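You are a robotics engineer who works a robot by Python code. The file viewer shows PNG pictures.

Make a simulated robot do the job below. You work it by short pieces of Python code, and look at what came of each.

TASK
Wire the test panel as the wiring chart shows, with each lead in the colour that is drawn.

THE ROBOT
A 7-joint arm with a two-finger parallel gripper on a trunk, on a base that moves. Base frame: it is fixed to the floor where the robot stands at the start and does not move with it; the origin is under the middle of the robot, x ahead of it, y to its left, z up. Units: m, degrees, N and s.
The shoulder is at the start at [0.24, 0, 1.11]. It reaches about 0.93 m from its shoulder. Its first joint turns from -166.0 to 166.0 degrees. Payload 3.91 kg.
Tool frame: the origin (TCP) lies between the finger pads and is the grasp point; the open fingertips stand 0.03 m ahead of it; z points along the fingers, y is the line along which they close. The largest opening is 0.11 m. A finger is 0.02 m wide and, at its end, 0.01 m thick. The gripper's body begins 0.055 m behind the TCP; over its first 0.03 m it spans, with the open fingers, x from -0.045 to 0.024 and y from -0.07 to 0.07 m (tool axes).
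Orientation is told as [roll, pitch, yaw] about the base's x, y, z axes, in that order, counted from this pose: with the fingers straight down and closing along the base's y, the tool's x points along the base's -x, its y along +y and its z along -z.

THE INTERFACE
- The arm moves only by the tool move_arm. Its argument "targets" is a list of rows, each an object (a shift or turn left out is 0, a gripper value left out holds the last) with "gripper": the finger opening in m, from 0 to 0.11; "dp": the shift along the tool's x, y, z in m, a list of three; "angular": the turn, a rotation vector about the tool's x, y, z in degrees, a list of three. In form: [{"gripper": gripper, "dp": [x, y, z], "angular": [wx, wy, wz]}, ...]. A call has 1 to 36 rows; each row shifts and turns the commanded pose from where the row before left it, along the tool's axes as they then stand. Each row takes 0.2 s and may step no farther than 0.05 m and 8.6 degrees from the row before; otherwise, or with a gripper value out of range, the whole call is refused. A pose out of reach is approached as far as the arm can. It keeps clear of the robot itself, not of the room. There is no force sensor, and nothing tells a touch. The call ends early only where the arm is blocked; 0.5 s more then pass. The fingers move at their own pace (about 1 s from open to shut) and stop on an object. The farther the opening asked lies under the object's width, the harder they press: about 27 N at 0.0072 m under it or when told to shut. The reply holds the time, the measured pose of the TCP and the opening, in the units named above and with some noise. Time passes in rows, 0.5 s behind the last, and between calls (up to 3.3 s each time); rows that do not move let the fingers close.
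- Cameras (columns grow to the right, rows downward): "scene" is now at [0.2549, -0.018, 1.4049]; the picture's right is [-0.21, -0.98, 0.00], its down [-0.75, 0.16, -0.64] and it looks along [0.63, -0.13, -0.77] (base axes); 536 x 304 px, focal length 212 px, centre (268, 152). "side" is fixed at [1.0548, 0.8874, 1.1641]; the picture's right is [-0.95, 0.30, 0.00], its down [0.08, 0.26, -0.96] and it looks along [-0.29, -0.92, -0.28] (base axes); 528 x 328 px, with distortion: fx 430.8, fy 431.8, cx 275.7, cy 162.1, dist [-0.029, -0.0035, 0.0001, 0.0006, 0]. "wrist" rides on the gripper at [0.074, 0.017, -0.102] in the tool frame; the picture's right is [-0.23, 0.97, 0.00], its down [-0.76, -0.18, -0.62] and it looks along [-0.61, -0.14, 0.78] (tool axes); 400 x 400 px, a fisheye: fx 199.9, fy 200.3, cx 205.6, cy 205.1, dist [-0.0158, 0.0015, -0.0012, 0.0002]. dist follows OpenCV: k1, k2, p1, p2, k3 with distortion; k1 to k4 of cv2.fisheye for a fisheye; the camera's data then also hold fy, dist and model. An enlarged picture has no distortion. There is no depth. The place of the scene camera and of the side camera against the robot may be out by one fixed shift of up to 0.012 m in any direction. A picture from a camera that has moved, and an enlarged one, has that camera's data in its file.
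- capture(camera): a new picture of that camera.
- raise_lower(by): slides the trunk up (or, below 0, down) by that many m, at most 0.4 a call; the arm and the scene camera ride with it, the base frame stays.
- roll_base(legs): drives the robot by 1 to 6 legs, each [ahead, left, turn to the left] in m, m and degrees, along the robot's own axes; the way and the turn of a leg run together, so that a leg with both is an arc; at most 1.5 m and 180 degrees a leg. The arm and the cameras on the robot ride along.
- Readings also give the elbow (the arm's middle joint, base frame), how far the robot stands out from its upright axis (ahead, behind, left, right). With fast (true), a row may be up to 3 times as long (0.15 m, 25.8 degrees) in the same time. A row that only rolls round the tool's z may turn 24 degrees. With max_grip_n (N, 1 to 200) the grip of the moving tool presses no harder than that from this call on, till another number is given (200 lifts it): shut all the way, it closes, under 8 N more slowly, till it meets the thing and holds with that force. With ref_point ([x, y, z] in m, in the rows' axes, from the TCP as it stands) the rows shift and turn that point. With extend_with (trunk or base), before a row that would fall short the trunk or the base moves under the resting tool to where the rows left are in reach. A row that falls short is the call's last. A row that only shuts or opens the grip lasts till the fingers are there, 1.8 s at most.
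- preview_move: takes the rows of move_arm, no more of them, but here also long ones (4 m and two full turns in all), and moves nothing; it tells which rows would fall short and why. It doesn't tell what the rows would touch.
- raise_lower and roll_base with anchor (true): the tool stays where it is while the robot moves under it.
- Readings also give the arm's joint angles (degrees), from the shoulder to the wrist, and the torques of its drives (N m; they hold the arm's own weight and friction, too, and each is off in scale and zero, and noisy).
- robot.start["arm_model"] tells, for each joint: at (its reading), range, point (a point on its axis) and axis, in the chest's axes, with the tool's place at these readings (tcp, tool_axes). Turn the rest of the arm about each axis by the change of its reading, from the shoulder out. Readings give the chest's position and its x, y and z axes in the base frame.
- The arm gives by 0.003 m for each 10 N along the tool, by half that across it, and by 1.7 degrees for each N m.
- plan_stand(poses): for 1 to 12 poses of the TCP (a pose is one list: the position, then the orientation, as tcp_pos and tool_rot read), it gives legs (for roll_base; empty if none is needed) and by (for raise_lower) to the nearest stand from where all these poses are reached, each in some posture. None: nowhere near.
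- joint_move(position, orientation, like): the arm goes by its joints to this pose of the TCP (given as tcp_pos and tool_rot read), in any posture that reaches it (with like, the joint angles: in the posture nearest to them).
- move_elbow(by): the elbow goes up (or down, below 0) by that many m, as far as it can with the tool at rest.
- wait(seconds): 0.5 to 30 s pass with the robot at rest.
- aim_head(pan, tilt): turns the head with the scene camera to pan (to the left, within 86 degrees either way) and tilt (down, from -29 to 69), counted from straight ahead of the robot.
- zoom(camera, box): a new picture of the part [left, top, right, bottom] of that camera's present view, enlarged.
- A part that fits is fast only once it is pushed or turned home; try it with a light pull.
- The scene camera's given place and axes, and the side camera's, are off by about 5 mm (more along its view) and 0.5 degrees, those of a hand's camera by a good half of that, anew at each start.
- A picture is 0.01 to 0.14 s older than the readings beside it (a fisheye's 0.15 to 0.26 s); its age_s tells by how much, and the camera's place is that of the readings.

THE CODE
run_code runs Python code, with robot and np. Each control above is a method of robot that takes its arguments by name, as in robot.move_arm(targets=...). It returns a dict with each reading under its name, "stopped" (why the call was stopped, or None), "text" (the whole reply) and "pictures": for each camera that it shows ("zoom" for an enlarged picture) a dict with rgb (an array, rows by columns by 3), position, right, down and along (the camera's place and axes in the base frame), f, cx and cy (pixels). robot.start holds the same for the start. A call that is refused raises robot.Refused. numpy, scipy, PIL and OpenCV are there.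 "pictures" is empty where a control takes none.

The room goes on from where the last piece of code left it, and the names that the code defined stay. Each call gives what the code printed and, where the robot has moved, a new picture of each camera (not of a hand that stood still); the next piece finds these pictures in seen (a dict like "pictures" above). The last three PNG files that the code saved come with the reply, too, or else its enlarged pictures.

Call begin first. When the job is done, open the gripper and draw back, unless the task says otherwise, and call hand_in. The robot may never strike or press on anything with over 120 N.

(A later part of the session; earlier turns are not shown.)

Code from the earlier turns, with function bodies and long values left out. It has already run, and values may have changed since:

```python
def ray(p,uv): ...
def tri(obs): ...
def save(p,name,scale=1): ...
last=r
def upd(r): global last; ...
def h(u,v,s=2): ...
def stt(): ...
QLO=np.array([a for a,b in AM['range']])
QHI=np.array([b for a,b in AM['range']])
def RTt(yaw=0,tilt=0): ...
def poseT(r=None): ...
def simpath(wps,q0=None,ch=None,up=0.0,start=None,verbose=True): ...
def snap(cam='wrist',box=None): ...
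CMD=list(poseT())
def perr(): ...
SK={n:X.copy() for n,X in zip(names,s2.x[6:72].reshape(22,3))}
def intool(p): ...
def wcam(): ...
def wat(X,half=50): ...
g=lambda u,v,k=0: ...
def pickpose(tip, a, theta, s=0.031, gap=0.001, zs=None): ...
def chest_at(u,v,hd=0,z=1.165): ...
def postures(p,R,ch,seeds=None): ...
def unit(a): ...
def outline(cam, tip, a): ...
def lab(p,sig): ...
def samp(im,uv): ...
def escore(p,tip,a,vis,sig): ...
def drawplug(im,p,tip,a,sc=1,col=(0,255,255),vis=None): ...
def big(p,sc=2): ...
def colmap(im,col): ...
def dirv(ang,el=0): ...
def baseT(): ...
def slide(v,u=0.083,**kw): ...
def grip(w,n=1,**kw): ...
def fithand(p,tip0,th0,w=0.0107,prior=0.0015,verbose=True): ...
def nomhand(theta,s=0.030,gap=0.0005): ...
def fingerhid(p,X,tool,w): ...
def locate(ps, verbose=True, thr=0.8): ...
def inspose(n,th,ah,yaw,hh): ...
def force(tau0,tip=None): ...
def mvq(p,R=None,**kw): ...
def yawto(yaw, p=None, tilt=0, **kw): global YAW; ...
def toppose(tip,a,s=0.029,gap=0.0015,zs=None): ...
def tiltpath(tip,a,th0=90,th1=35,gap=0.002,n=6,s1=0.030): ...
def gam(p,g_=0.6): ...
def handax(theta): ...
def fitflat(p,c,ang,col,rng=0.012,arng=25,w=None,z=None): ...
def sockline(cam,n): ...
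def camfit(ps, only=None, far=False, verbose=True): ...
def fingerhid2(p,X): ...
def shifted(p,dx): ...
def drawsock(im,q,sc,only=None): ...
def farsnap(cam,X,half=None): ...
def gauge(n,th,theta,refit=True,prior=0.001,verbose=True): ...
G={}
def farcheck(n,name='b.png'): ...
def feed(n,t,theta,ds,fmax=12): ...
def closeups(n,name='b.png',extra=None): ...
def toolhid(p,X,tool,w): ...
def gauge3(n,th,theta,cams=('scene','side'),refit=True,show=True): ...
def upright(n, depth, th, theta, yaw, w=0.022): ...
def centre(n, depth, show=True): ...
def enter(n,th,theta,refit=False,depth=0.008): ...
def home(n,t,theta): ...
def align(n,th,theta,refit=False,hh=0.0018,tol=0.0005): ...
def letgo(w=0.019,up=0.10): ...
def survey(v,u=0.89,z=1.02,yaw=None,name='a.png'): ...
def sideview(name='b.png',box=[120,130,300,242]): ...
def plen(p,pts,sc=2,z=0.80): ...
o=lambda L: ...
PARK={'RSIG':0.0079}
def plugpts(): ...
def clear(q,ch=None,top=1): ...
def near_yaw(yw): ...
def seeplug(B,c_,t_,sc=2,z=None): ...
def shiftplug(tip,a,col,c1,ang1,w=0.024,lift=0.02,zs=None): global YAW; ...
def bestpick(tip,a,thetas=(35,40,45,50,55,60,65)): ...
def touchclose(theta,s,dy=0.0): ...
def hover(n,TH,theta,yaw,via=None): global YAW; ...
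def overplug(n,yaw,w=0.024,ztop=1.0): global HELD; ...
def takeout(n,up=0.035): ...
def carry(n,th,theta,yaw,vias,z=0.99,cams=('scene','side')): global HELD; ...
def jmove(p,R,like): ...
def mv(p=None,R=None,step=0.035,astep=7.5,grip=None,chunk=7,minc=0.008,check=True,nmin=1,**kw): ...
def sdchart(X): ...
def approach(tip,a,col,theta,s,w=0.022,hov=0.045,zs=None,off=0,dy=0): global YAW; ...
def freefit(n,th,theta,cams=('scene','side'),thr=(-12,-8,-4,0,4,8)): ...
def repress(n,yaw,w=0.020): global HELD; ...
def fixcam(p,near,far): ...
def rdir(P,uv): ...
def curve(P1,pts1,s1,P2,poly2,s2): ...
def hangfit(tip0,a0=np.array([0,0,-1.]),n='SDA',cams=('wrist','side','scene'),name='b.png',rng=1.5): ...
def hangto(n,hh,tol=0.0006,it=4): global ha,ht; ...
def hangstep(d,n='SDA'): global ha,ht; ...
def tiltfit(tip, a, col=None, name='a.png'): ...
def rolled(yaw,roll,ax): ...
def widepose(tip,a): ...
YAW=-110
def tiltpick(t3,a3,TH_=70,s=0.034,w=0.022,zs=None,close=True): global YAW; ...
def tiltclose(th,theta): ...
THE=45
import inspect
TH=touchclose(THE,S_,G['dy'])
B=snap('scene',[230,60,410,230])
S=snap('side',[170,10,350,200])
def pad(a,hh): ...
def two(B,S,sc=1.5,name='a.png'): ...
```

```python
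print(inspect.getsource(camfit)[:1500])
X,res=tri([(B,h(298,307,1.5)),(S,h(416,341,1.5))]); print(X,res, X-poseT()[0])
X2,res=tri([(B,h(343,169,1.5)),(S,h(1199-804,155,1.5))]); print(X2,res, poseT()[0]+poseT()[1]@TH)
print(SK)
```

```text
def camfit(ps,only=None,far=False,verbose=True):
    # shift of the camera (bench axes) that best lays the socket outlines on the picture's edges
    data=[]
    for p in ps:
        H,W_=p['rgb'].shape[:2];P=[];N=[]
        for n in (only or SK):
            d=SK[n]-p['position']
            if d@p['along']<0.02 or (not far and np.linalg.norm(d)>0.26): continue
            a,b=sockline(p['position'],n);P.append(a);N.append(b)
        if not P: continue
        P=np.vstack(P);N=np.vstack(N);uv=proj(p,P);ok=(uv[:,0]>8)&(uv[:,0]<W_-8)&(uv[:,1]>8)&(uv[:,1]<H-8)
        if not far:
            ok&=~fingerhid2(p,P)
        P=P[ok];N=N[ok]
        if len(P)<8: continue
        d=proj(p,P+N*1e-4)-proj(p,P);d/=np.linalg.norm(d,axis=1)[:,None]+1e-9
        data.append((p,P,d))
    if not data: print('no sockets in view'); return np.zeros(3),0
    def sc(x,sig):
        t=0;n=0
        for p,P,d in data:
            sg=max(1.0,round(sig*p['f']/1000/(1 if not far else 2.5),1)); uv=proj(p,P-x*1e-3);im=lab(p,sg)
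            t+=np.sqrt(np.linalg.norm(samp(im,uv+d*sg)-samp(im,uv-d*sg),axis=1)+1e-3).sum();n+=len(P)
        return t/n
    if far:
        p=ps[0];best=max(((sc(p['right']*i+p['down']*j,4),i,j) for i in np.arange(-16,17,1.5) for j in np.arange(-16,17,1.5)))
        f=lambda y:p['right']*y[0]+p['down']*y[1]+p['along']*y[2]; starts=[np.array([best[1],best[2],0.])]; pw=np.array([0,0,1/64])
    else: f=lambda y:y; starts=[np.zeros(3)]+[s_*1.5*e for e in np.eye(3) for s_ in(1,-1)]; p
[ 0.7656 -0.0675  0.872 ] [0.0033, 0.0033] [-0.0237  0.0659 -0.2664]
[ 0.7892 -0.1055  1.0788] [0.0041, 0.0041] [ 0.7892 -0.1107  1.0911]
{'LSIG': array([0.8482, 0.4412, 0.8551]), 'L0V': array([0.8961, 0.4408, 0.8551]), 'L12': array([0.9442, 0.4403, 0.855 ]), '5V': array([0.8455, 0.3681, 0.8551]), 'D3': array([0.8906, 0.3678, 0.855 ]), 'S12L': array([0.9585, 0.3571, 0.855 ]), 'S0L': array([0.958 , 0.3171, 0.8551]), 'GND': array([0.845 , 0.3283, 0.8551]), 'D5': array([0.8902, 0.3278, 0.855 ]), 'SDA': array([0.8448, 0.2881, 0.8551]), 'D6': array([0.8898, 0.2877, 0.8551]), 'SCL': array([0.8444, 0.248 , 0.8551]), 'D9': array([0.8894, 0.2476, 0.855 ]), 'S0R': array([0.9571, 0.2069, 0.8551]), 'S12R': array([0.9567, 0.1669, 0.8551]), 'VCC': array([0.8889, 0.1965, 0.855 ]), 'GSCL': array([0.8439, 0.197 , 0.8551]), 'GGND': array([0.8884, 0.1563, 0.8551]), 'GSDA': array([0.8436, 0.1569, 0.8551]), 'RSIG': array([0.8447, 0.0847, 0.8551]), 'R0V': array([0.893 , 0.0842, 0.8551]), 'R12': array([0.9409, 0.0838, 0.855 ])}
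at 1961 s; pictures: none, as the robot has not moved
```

```python
R45=RTt(-270,45)
mv([0.84,-0.145,1.10],R45,step=0.02); mv([0.90,-0.15,1.07],R45,step=0.015); upd(robot.wait(seconds=1.5))
mv([0.90,-0.145,1.045],R45,step=0.008); mv([0.90,-0.11,1.02],R45,step=0.01); mv([0.905,-0.06,0.99],R45,step=0.012); upd(robot.wait(seconds=0.8)); stt()
B=snap('scene',[200,90,340,200]); S=snap('side',[140,60,300,220]); two(B,S)
```

```text
t 1971.0 T tcp [ 0.9046 -0.0634  0.9888] z [ 0.001  0.705 -0.71 ] x [-0.002 -0.71  -0.705] w 0.0104 q [55.2, 82.7, -85.2, 75.7, -55.7, 78.3, 106.5] elb [ 0.553 -0.294  1.123] wr [ 0.905 -0.207  1.135]
(456, 804, 3) (492, 792, 3)
at 1971 s; pictures: scene, wrist, side, a.png
```

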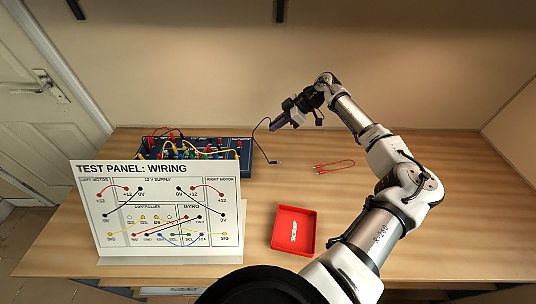

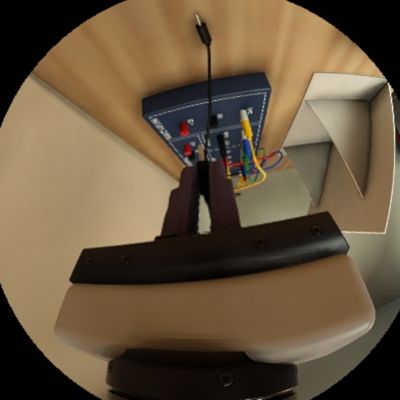

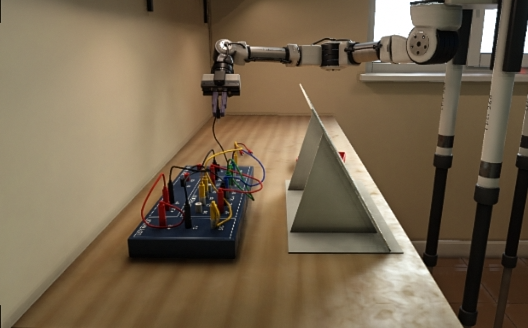

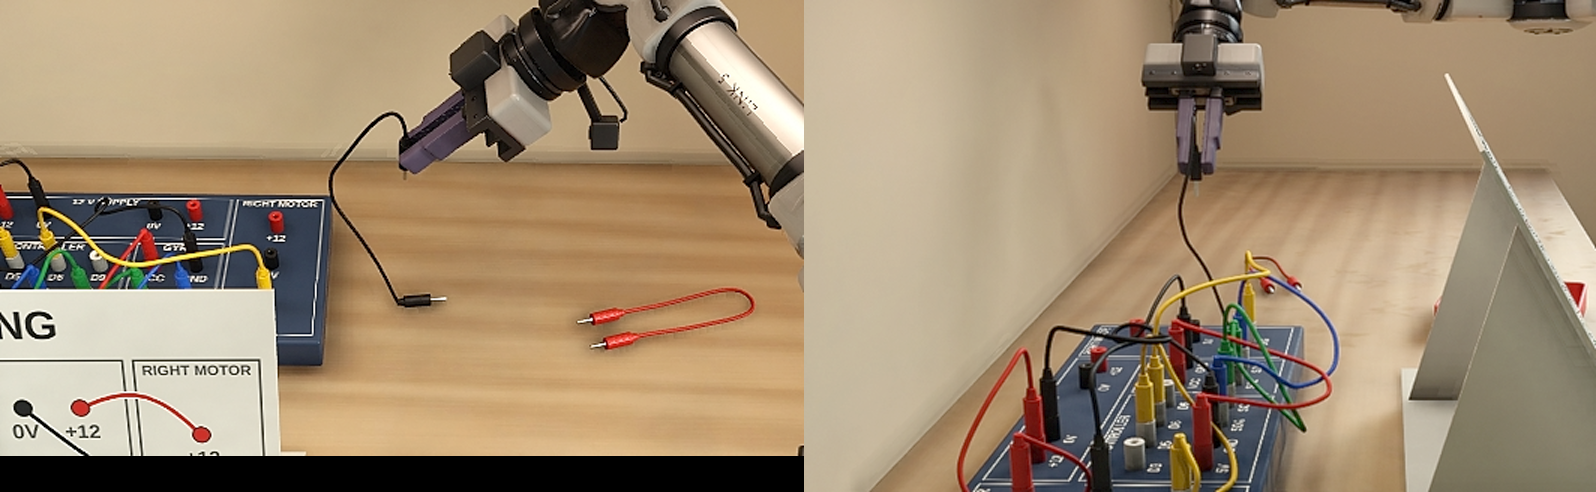

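```python
HELD=None
pi,Ri=inspose('R12',TH,handax(THE),-270,0.012); print(pi)
mv([0.945,-0.03,0.975],R45,step=0.012); mv([0.95,0.02,0.965],R45,step=0.012); mv(pi+[0,-0.005,0.02],Ri,step=0.012); upd(robot.wait(seconds=0.6)); stt()
B=snap('scene',[190,100,310,190]); S=snap('side',[140,90,290,220]); two(B,S)
```

```text
[0.9409 0.061  0.9142]
t 1979.9 T tcp [0.9414 0.0539 0.9326] z [ 0.001  0.705 -0.71 ] x [-0.002 -0.71  -0.705] w 0.0104 q [41.8, 78.2, -87.2, 70.6, -60.6, 69.4, 110.3] elb [ 0.61  -0.231  1.093] wr [ 0.941 -0.091  1.078]
(456, 804, 3) (492, 792, 3)
at 1980 s; pictures: scene, wrist, side, a.png
```

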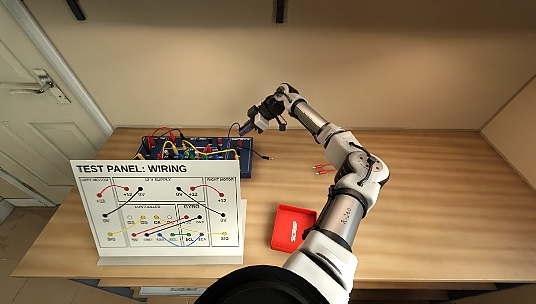

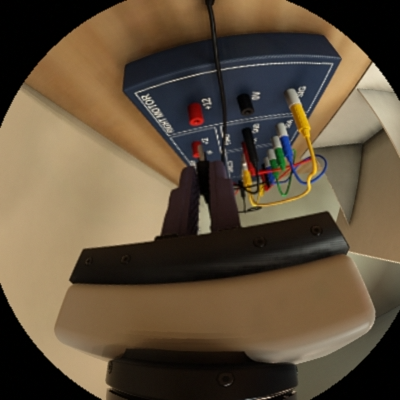

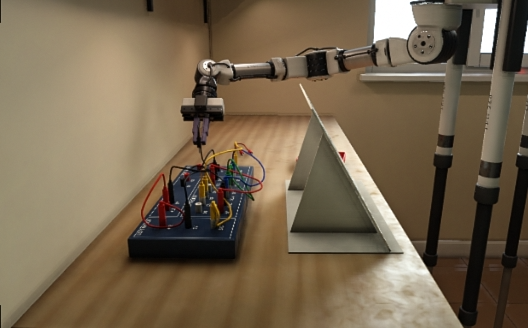

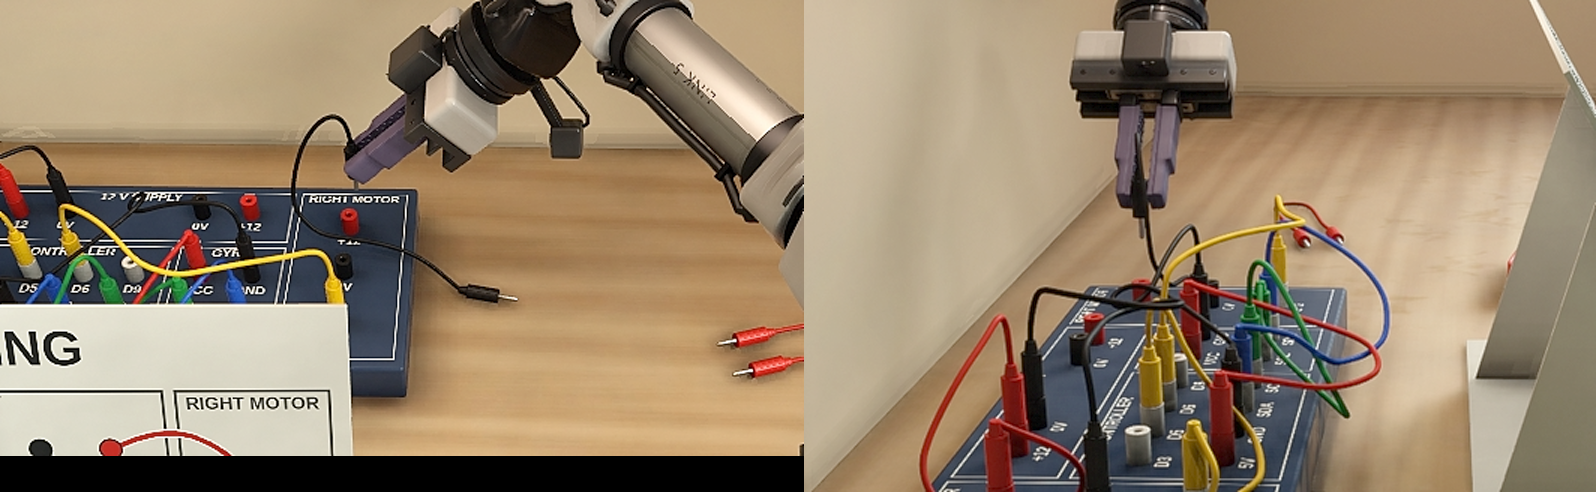

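```python
mv(pi,Ri,step=0.01); upd(robot.wait(seconds=0.5)); stt(); print(clear(last['joint angles'],top=2))
e,t,a,im=gauge3('R12',TH,THE,refit=False)
```

```text
t 1982.4 T tcp [0.9394 0.0591 0.9157] z [ 0.001  0.705 -0.71 ] x [-0.002 -0.71  -0.705] w 0.0104 q [41.4, 76.8, -88.1, 70.2, -61.3, 68.2, 109.5] elb [ 0.608 -0.229  1.084] wr [ 0.94  -0.086  1.06 ]
[(0.067, 'plugs', 'body'), (0.075, 'wall', 'body')]
tip-socket mm [-1.7 -5.1 11.3] axis [-0.001 -0.005 -1.   ] camfix [-0.3 -2.1 -0.7] 0.39
  3-view [-1.8 -3.3 10. ] axis [-0.001  0.013 -1.   ] bias [-0.1  1.7 -1.2 -0.5] [('scene', 25), ('side', 71)]
at 1983 s; pictures: scene, wrist, side, b.png
```

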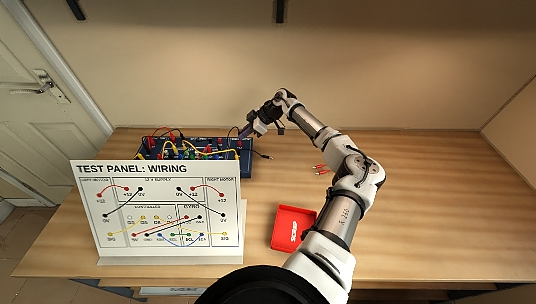

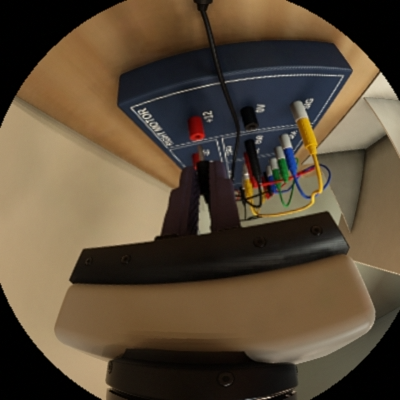

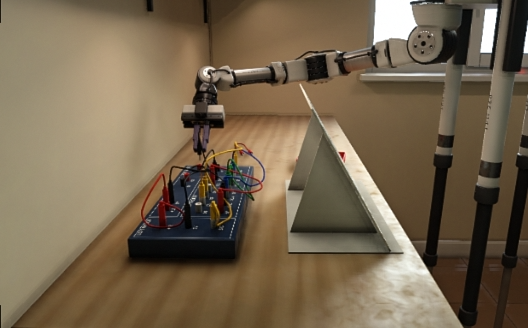

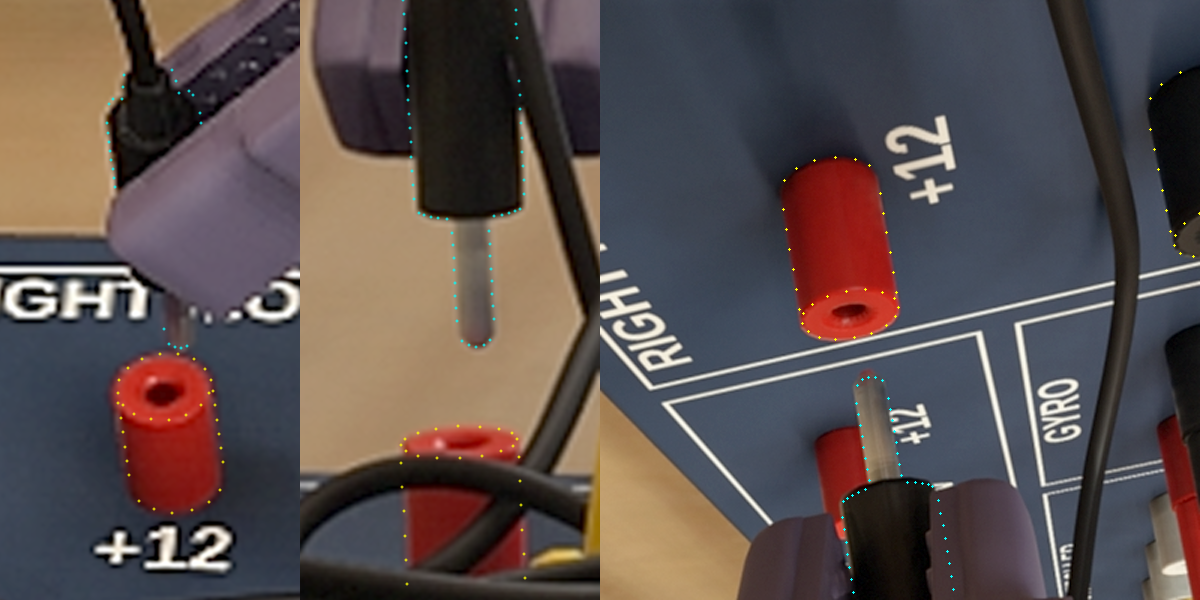

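```python
t,e=enter('R12',TH,THE); print(e)
```

```text
tip-socket mm [-1.7 -5.  11.2] axis [-0.001 -0.005 -1.   ] camfix [-0.3 -2.1 -0.6] 0.40
tip-socket mm [-0.1  0.9  0.3] axis [-0.002 -0.002 -1.   ] camfix [ 0.5 -1.4 -1. ] 0.38
tip-socket mm [ 1.1 -0.4  0.4] axis [-0.001 -0.003 -1.   ] camfix [-0.3 -2.6 -2.5] 0.38
tip-socket mm [-0.9 -0.6  1.6] axis [-0.    -0.003 -1.   ] camfix [-1.  -2.1 -1.6] 0.39
tip-socket mm [-0.4  0.5  1.9] axis [-0.    -0.002 -1.   ] camfix [-0.8 -2.3 -1.3] 0.38
enter  1:[-0. -1.  1.] 3:[ 1. -2.  2.] 5:[ 0. -3.  2.]
tip-socket mm [-0.3 -0.8 -3.1] axis [-0.002 -0.005 -1.   ] camfix [-0.4 -2.8 -1.6] 0.39
tip-socket mm [-0.2 -0.8 -6.9] axis [-0.002 -0.005 -1.   ] camfix [ 0.5 -2.9 -1.2] 0.39
tip-socket mm [-0.3 -0.9 -7.7] axis [-0.002 -0.003 -1.   ] camfix [ 0.3 -1.2 -2. ] 0.40
[-0.0003 -0.0009 -0.0077]
at 1997 s; pictures: scene, wrist, side, a.png
```

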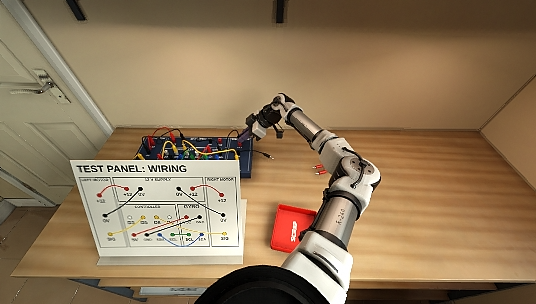

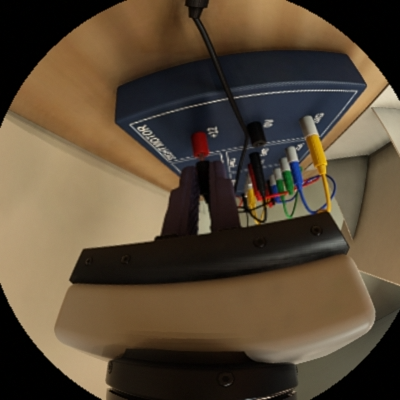

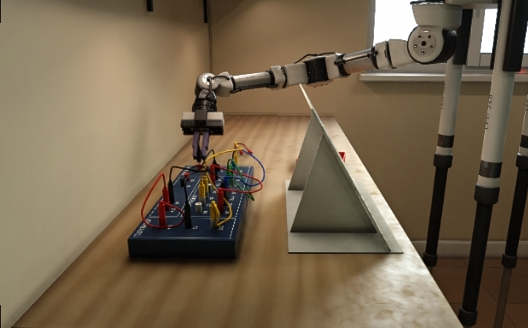

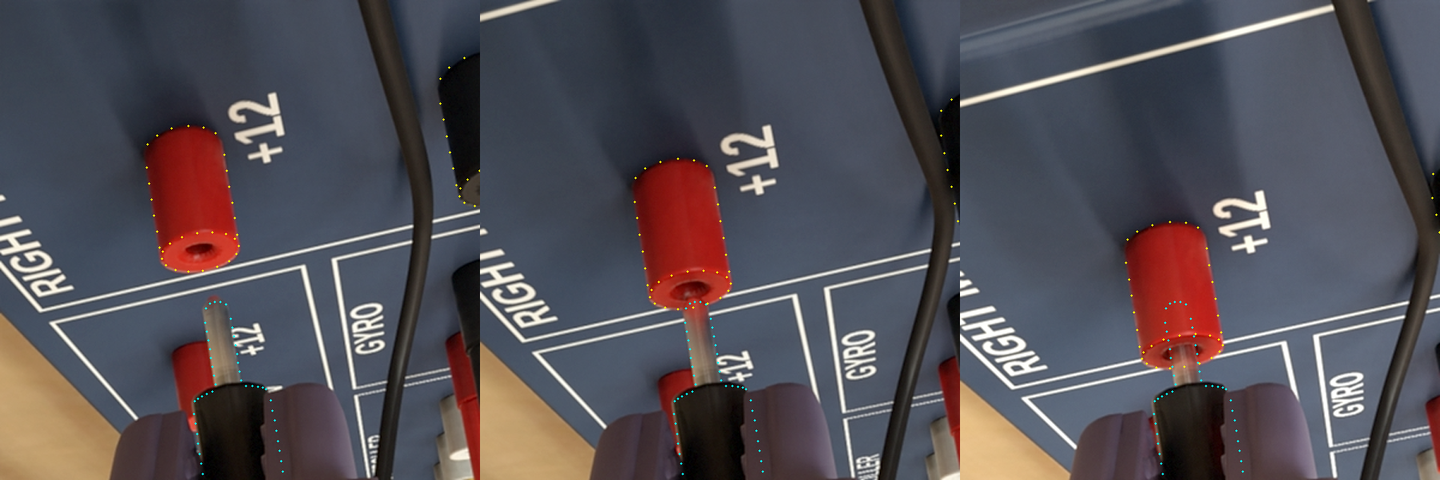

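```python
PARK['R12']=-e[2]; letgo(0.021,0.09); mv([0.92,-0.10,1.02],step=0.02); upd(robot.wait(seconds=0.6)); stt()
B=snap('scene',[200,110,300,180]); S=snap('side',[160,120,270,210]); two(B,S)
```

```text
0.0214
t 2002.6 T tcp [ 0.9215 -0.0993  1.0191] z [-0.005  0.705 -0.71 ] x [ 0.004 -0.71  -0.705] w 0.0214 q [53.2, 85.1, -82.8, 66.8, -53.6, 84.7, 102.1] elb [ 0.564 -0.29   1.14 ] wr [ 0.923 -0.244  1.164]
(456, 804, 3) (492, 792, 3)
at 2003 s; pictures: scene, wrist, side, a.png
```

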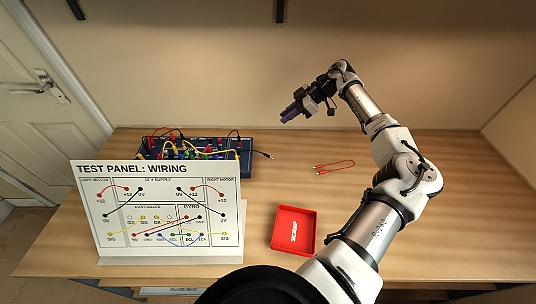

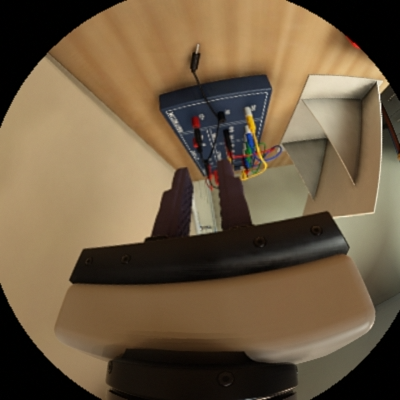

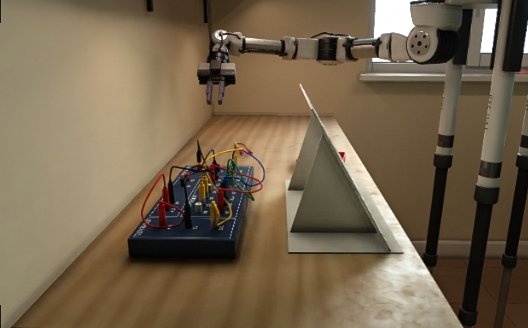

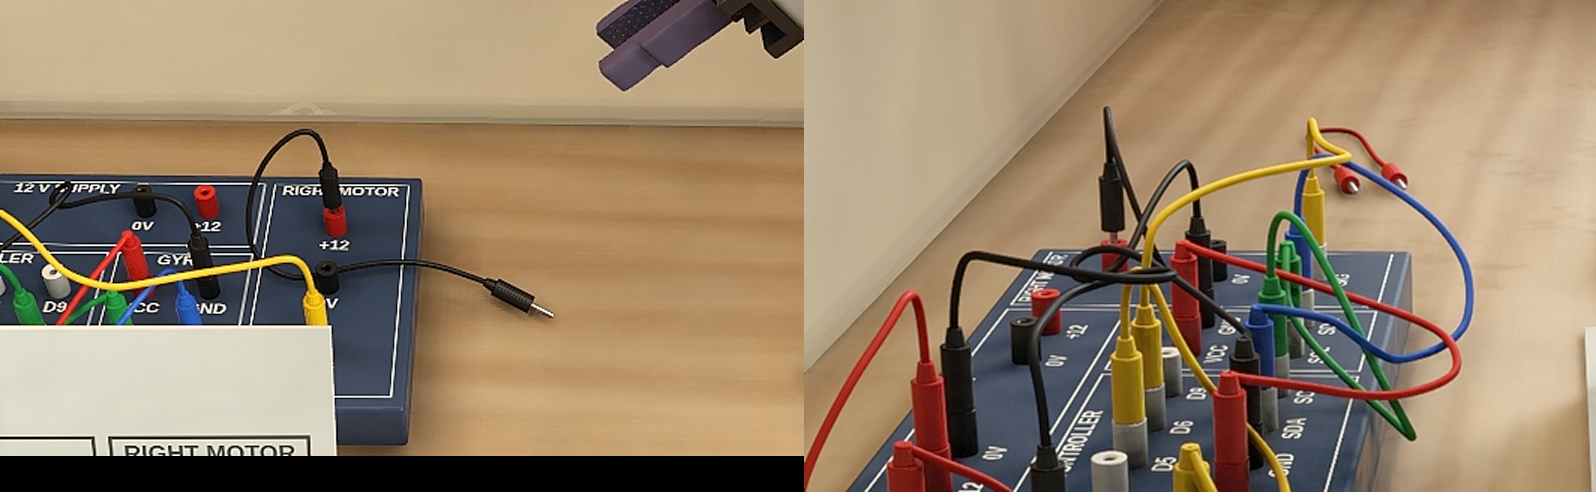

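```python
tip,a=seeplug(B,(512,295),(554,317),sc=1.5)
print(tip,a)
A=wat(tip-0.025*a,40); save(gam(big(A,1.3),0.65),'b.png')
t3,a3=tiltfit(tip,a)
bestpick(t3,a3,thetas=(45,50,55,60,65,70))
```

```text
plug at [ 0.9167 -0.0187  0.804 ] heading -125
[ 0.9001 -0.0425  0.804 ] [-0.5717 -0.8205  0.    ]
tiltfit 0.48 [ 0.9022 -0.0528  0.8006] heading -111.3 tilt 11.9
45 -291 (-0.026, 'plugs', 'neck') err 0.000 lim 0 [  -1.   92. -147.   44.  -69.   93.  147.]
50 -291 (-0.025, 'plugs', 'neck') err 0.000 lim 0 [   2.   96. -147.   50.  -66.   88.  148.]
55 -291 (-0.017, 'plugs', 'neck') err 0.000 lim 0 [   4.   99. -147.   55.  -64.   82.  149.]
60 -291 (-0.005, 'plugs', 'neck') err 0.000 lim 0 [   7.  101. -147.   60.  -61.   77.  149.]
65 -291 (0.008, 'plugs', 'neck') err 0.000 lim 0 [   9.  104. -147.   64.  -59.   72.  149.]
70 -291 (0.021, 'plugs', 'neck') err 0.000 lim 0 [  12.  106. -147.   67.  -57.   67.  148.]
at 2003 s; pictures: b.png, a.png
```

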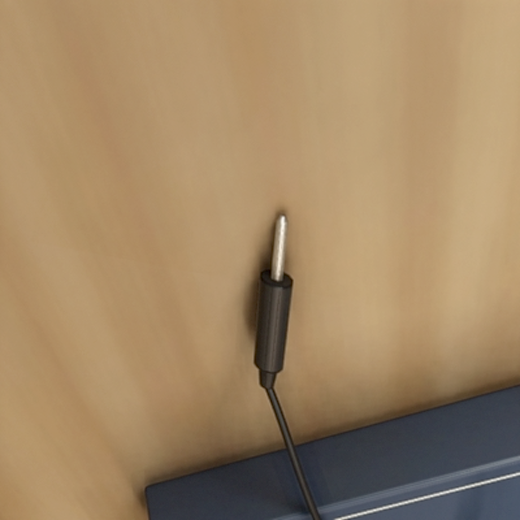

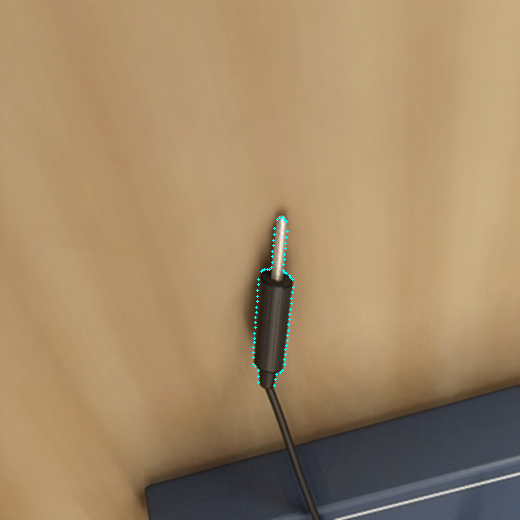

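```python
print(QLO,QHI)
for th_ in (66,70,74):
    pp,Rp,yw=pickpose(t3,a3,th_,s=0.035)
    for up in (0.0,-0.1):
        r=simpath([(pp+[0,0,0.12],RTt(-280,0)),(pp+[0,0,0.06],Rp),(pp,Rp)],verbose=False,up=up); print(th_,up,[(x[0],round(x[2])) for x in r],r[-1][3].round(0))
pp,Rp,yw=pickpose(t3,a3,70,s=0.035)
for dth in (58,62):
    pi,Ri=inspose('R0V',nomhand(dth,0.035),handax(dth),-270,-0.016); r=simpath([(pi+[0,0,0.05],Ri),(pi,Ri)],verbose=False); print(dth,r[1][0],r[1][3].round(0), clear(r[1][3],top=4))
```

```text
[-164.  -66. -147.    2. -164. -115. -172.] [164. 124. 147. 147. 164. 115. 172.]
66 0.0 [((0.09, 'plugs', 'body'), 32), ((0.028, 'plugs', 'body'), 19), ((0.011, 'plugs', 'neck'), 18)] [  21.   92. -120.   64.  -85.   86.  154.]
66 -0.1 [((0.09, 'plugs', 'body'), 8), ((0.028, 'plugs', 'body'), 0), ((0.011, 'plugs', 'neck'), 1)] [  24.   63.  -72.   65. -136.  113.  143.]
70 0.0 [((0.091, 'plugs', 'body'), 32), ((0.035, 'plugs', 'body'), 18), ((0.022, 'plugs', 'neck'), 18)] [  24.   93. -119.   67.  -85.   83.  154.]
70 -0.1 [((0.091, 'plugs', 'body'), 8), ((0.035, 'plugs', 'body'), 0), ((0.022, 'plugs', 'neck'), 0)] [  24.   59.  -64.   67. -142.  114.  140.]
74 0.0 [((0.093, 'plugs', 'body'), 32), ((0.042, 'plugs', 'body'), 19), ((0.033, 'panel', 'body'), 18)] [  26.   93. -117.   70.  -85.   80.  154.]
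74 -0.1 [((0.093, 'plugs', 'body'), 8), ((0.042, 'plugs', 'body'), 0), ((0.033, 'panel', 'body'), 0)] [  25.   56.  -60.   70. -144.  114.  138.]
58 (0.052, 'plugs', 'body') [ 50.  67. -89.  78. -57.  65. 103.] [(0.052, 'plugs', 'body'), (0.052, 'table', 'cam'), (0.061, 'panel', 'body'), (0.093, 'plugs', 'neck')]
62 (0.04, 'table', 'cam') [ 50.  64. -87.  76. -55.  66. 100.] [(0.04, 'table', 'cam'), (0.056, 'panel', 'body'), (0.056, 'plugs', 'body'), (0.097, 'plugs', 'neck')]
at 2003 s; pictures: none, as the robot has not moved
```

```python
pp,Rp,yw=pickpose(t3,a3,73,s=0.036)
mv([0.915,-0.06,0.98],RTt(-275,10),step=0.02); yawto(-285,pp+[0,0,0.11],tilt=-10,step=0.02); stt()
th,THE=tiltpick(t3,a3,73,s=0.036,w=0.022); stt()
```

```text
t 2005.9 T tcp [ 0.9129 -0.0204  0.9414] z [-0.042 -0.165 -0.985] x [-0.252 -0.953  0.17 ] w 0.0214 q [33.5, 101.9, -107.9, 78.7, -79.9, 83.6, 146.9] elb [ 0.634 -0.193  1.224] wr [0.923 0.013 1.143]
tiltfit 0.44 [ 0.9033 -0.0529  0.7995] heading -112.5 tilt 15.4
[ 0.7 -0.  -0.2] [(0.03, 'plugs', 'body'), (0.037, 'plugs', 'neck')]
tiltfit 0.42 [ 0.9032 -0.0537  0.804 ] heading -114.2 tilt 0.0
[0.4 0.6 2.6] [(0.031, 'plugs', 'body'), (0.032, 'panel', 'body')]
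tiltfit 0.39 [ 0.9016 -0.0542  0.804 ] heading -114.5 tilt 0.0
in hand [0.0265 0.001  0.0365] theta 73.0
t 2010.6 T tcp [ 0.9172 -0.0217  0.8312] z [-0.118 -0.268 -0.956] x [-0.39  -0.873  0.292] w 0.0214 q [25.6, 92.7, -116.5, 68.1, -84.6, 81.9, 155.0] elb [ 0.661 -0.15   1.162] wr [0.942 0.032 1.028]
at 2011 s; pictures: scene, wrist, side, a.png
```

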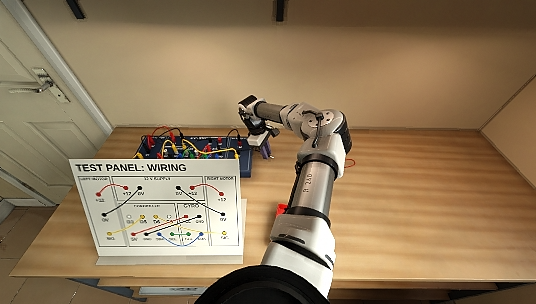

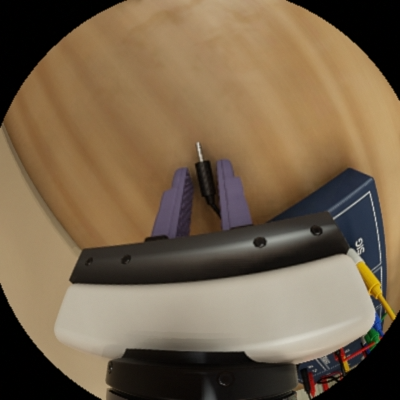

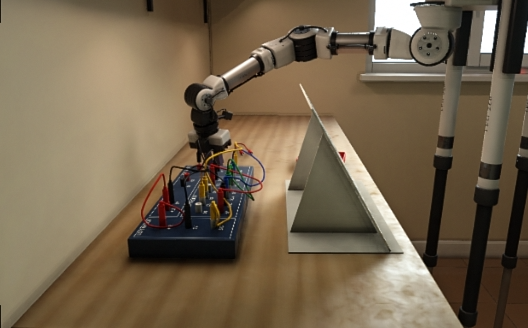

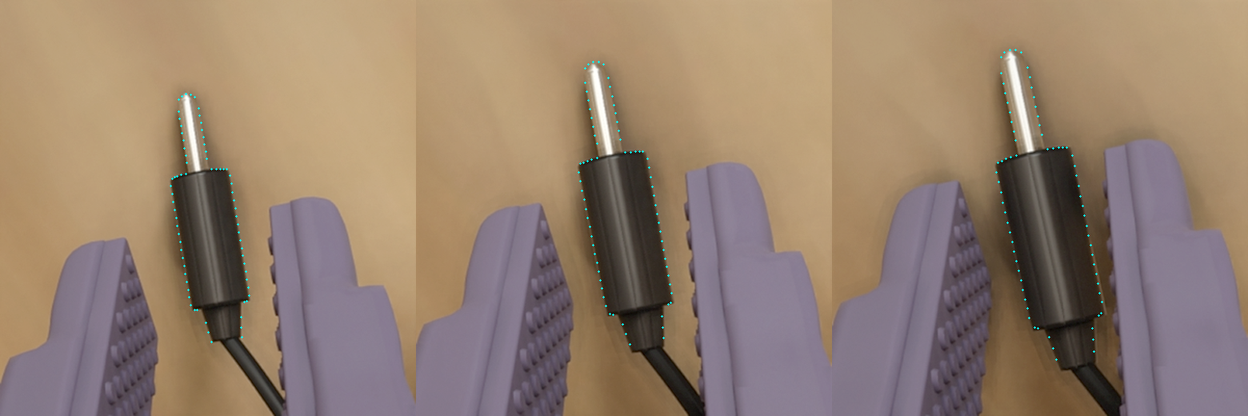

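```python
B=snap('scene',[245,138,290,165]); save(gam(big(B,2),0.65),'a.png')
```

```text
at 2011 s; pictures: a.png
```

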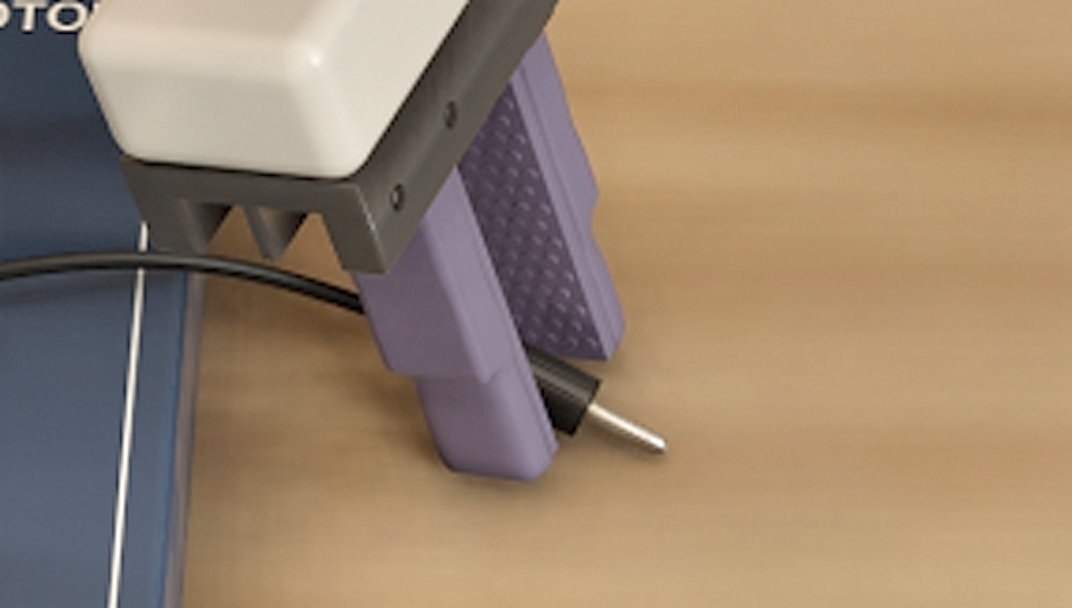

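```python
o1,d1=ray(B,h(664,448,2)); o2,d2=ray(B,h(588,406,2)); n1=unit(np.cross(d1,d2))
A=wat(t3-0.025*a3,40); t4,a4=tiltfit(t3,a3)
n2=unit(np.cross(t4-A['position'],a4))
ax=unit(np.cross(n1,n2)); ax*=np.sign(ax@a4); print(ax,'tilt',np.degrees(np.arcsin(-ax[2])),'heading',np.degrees(np.arctan2(ax[1],ax[0])), 'plane angle',np.degrees(np.arccos(abs(n1@n2))))
P_,R_=poseT(); ah=R_.T@ax; print(ah,np.degrees(np.arctan2(ah[0],ah[2])))
```

```text
tiltfit 0.40 [ 0.9017 -0.0543  0.804 ] heading -114.5 tilt 0.0
[-0.3533 -0.8741 -0.3334] tilt 19.47330318722081 heading -112.00992479627526 plane angle 30.316084543054558
[ 0.8035 -0.0333  0.5943] 53.511985155305325
at 2011 s; pictures: a.png
```

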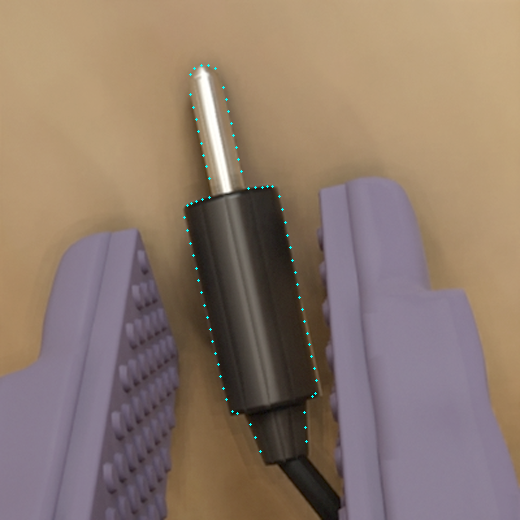

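```python
d=unit(t4-A['position']); tt=A['position']+d*(0.7996-A['position'][2])/d[2]
th=R_.T@(tt-P_); print(tt,th); th[1]=0; THE=58
mvq(CMD[0]+[0,0,0.0008])
TH,THE2=tiltclose(th,THE); print(TH,THE2); stt()
```

```text
[ 0.9022 -0.0543  0.7996] [0.0251 0.0004 0.0407]
w 0.0106 0.0106
fithand 0.455 [-1.26 -0.15 -0.98 -0.1  -0.11] tip [ 0.0234 -0.0002  0.041 ] theta 56.0
[ 0.0234 -0.      0.041 ] 56.0308597459397
t 2013.9 T tcp [ 0.9182 -0.0229  0.8818] z [-0.119 -0.267 -0.956] x [-0.389 -0.874  0.292] w 0.0106 q [27.2, 97.2, -114.2, 71.0, -82.1, 85.2, 155.0] elb [ 0.656 -0.159  1.192] wr [0.942 0.031 1.078]
at 2014 s; pictures: scene, wrist, side, c.png
```

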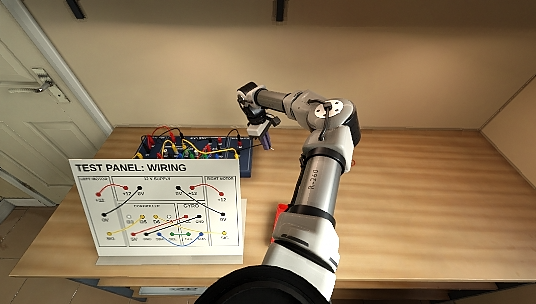

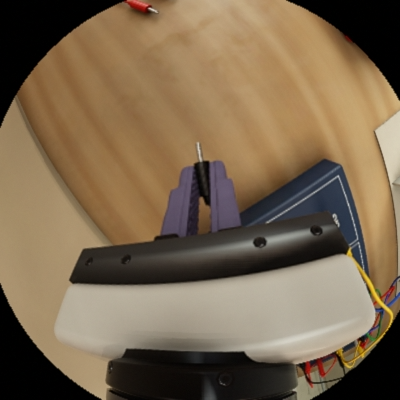

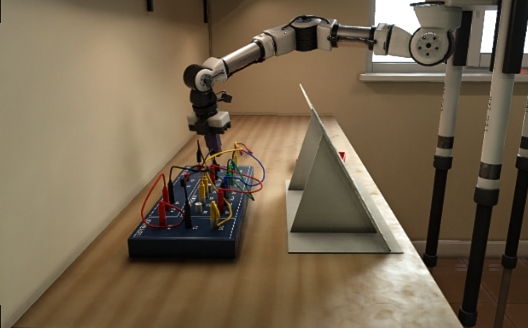

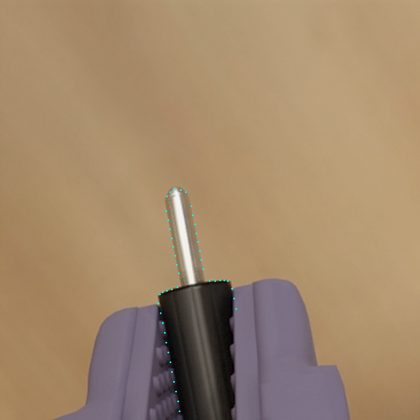

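```python
THE=56.5; HELD=None
mv([0.905,-0.01,0.945],RTt(-282,5),step=0.015); YAW=-282
mv([0.893,0.015,0.965],RTt(-270,THE),step=0.015,astep=6); YAW=-270; upd(robot.wait(seconds=0.6)); stt()
B=snap('scene',[200,100,300,175]); S=snap('side',[160,100,280,210]); two(B,S)
```

```text
t 2018.7 T tcp [0.8919 0.0152 0.9639] z [-0.004  0.832 -0.555] x [ 0.004 -0.555 -0.832] w 0.0106 q [53.8, 73.6, -83.5, 81.3, -54.8, 71.3, 107.9] elb [ 0.557 -0.281  1.065] wr [ 0.894 -0.155  1.078]
(456, 804, 3) (492, 792, 3)
at 2019 s; pictures: scene, wrist, side, a.png
```

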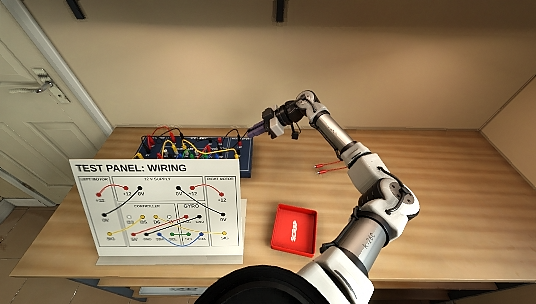

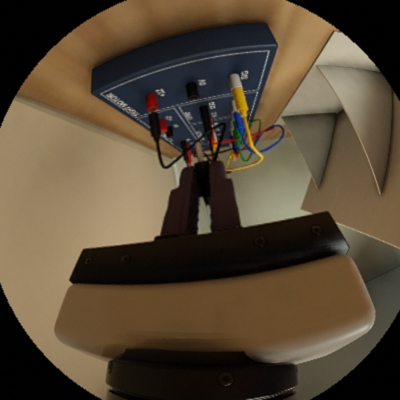

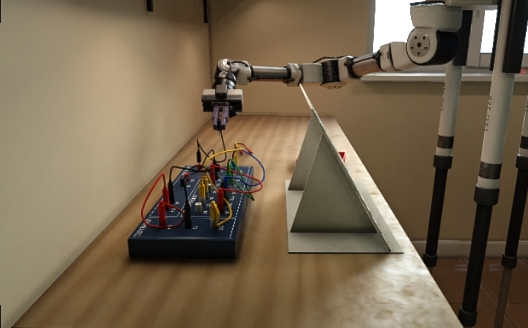

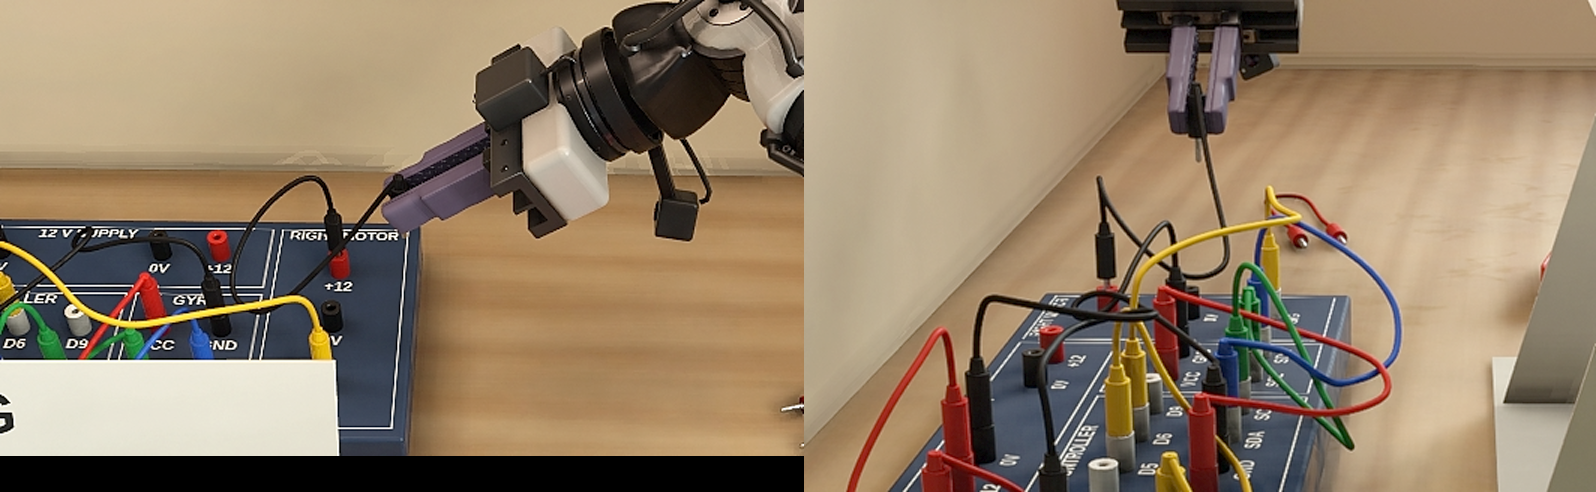

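```python
pi,Ri=inspose('R0V',TH,handax(THE),-270,0.012)
mv(pi+[0,-0.012,0.025],Ri,step=0.012); mv(pi,Ri,step=0.01); upd(robot.wait(seconds=0.5)); stt(); print(clear(last['joint angles'],top=3))
e,t,a,im=gauge3('R0V',TH,THE,refit=False)
print('3-view tip in hand',G['Rt'].T@(G['tipw']-G['Pt']),'theta %.1f'%np.degrees(np.arcsin((G['Rt'].T@G['axw'])[0])))
```

```text
t 2021.5 T tcp [0.892  0.06   0.9086] z [-0.004  0.832 -0.555] x [ 0.003 -0.555 -0.832] w 0.0106 q [50.4, 69.5, -87.2, 80.9, -58.0, 65.4, 107.0] elb [ 0.566 -0.264  1.039] wr [ 0.893 -0.109  1.022]
[(0.056, 'plugs', 'body'), (0.083, 'table', 'cam'), (0.086, 'panel', 'body')]
tip-socket mm [-2.1 -5.   9.6] axis [-0.002 -0.004 -1.   ] camfix [-0.8 -3.  -2.7] 0.38
  3-view [-2.  -3.8  9.3] axis [-0.002 -0.042 -0.999] bias [ 0.1  1.1 -0.3  1.1] [('scene', 20), ('side', 67)]
3-view tip in hand [ 0.023  -0.0001  0.0421] theta 58.7
at 2024 s; pictures: scene, wrist, side, b.png
```

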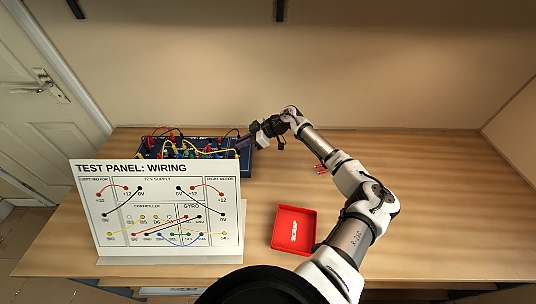

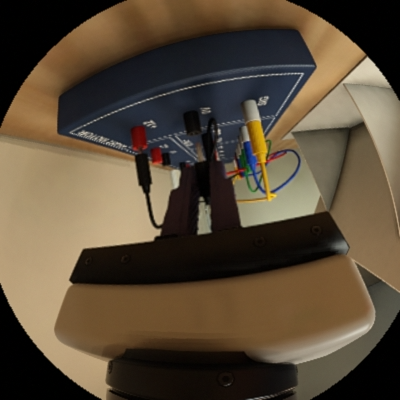

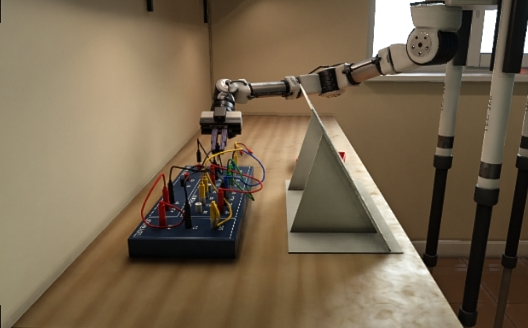

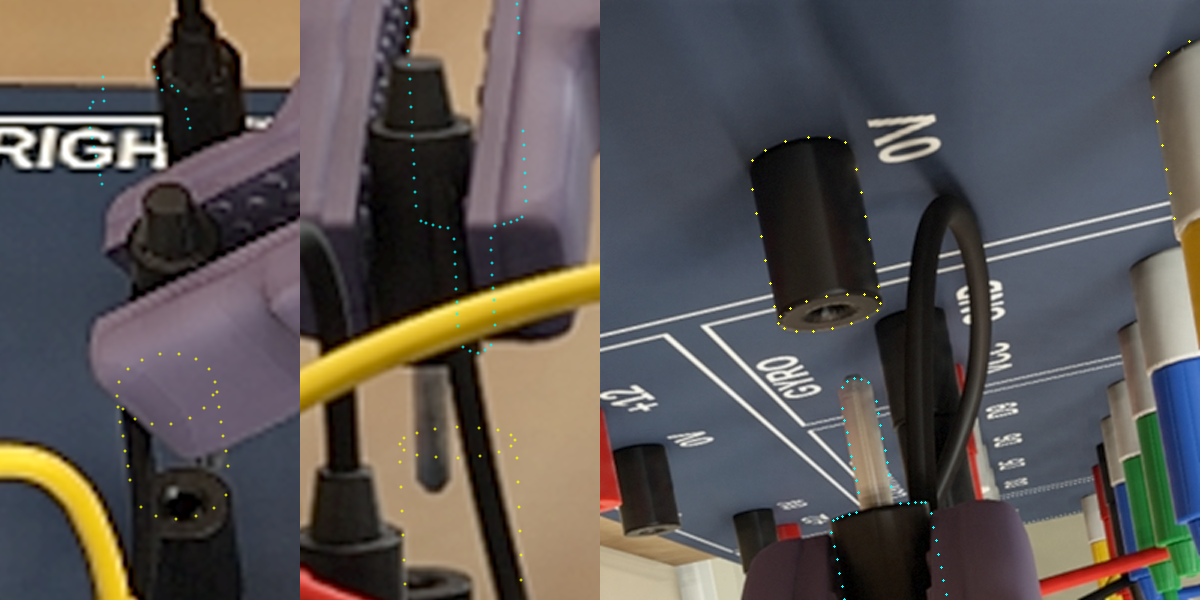

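```python
src=inspect.getsource(gauge3).replace("def gauge3(n,th,theta,cams=('scene','side'),refit=True,show=True):","def gauge4(n,th,theta,near,cams=('scene','side'),refit=False,show=True):").replace("; near=[m for m in SK if np.linalg.norm(SK[m]-SK[n])<0.13]","").replace("q=shifted(S_,d_)","q=shifted(S_,d_); print(cam,(np.array(d_)*1e3).round(1),round(sc_,2))")
exec(src)
e,t,a,im=gauge4('R0V',TH,THE,['S12R','S0R','R12'])
print('3-view tip in hand',G['Rt'].T@(G['tipw']-G['Pt']),'theta %.1f'%np.degrees(np.arcsin((G['Rt'].T@G['axw'])[0])))
```

```text
tip-socket mm [-2.1 -5.   9.6] axis [-0.002 -0.004 -1.   ] camfix [-0.9 -3.  -2.7] 0.39
scene [-6.2 -8.5  4.2] 0.39
side [ 1.7 -1.4 10.7] 0.37
  3-view [-2.  -3.8  8.9] axis [-0.002  0.004 -1.   ] bias [ 0.1  1.2 -0.6 -0.2] [('scene', 20), ('side', 67)]
3-view tip in hand [ 0.0232 -0.0001  0.0424] theta 56.0
at 2026 s; pictures: scene, wrist, side, b.png
```

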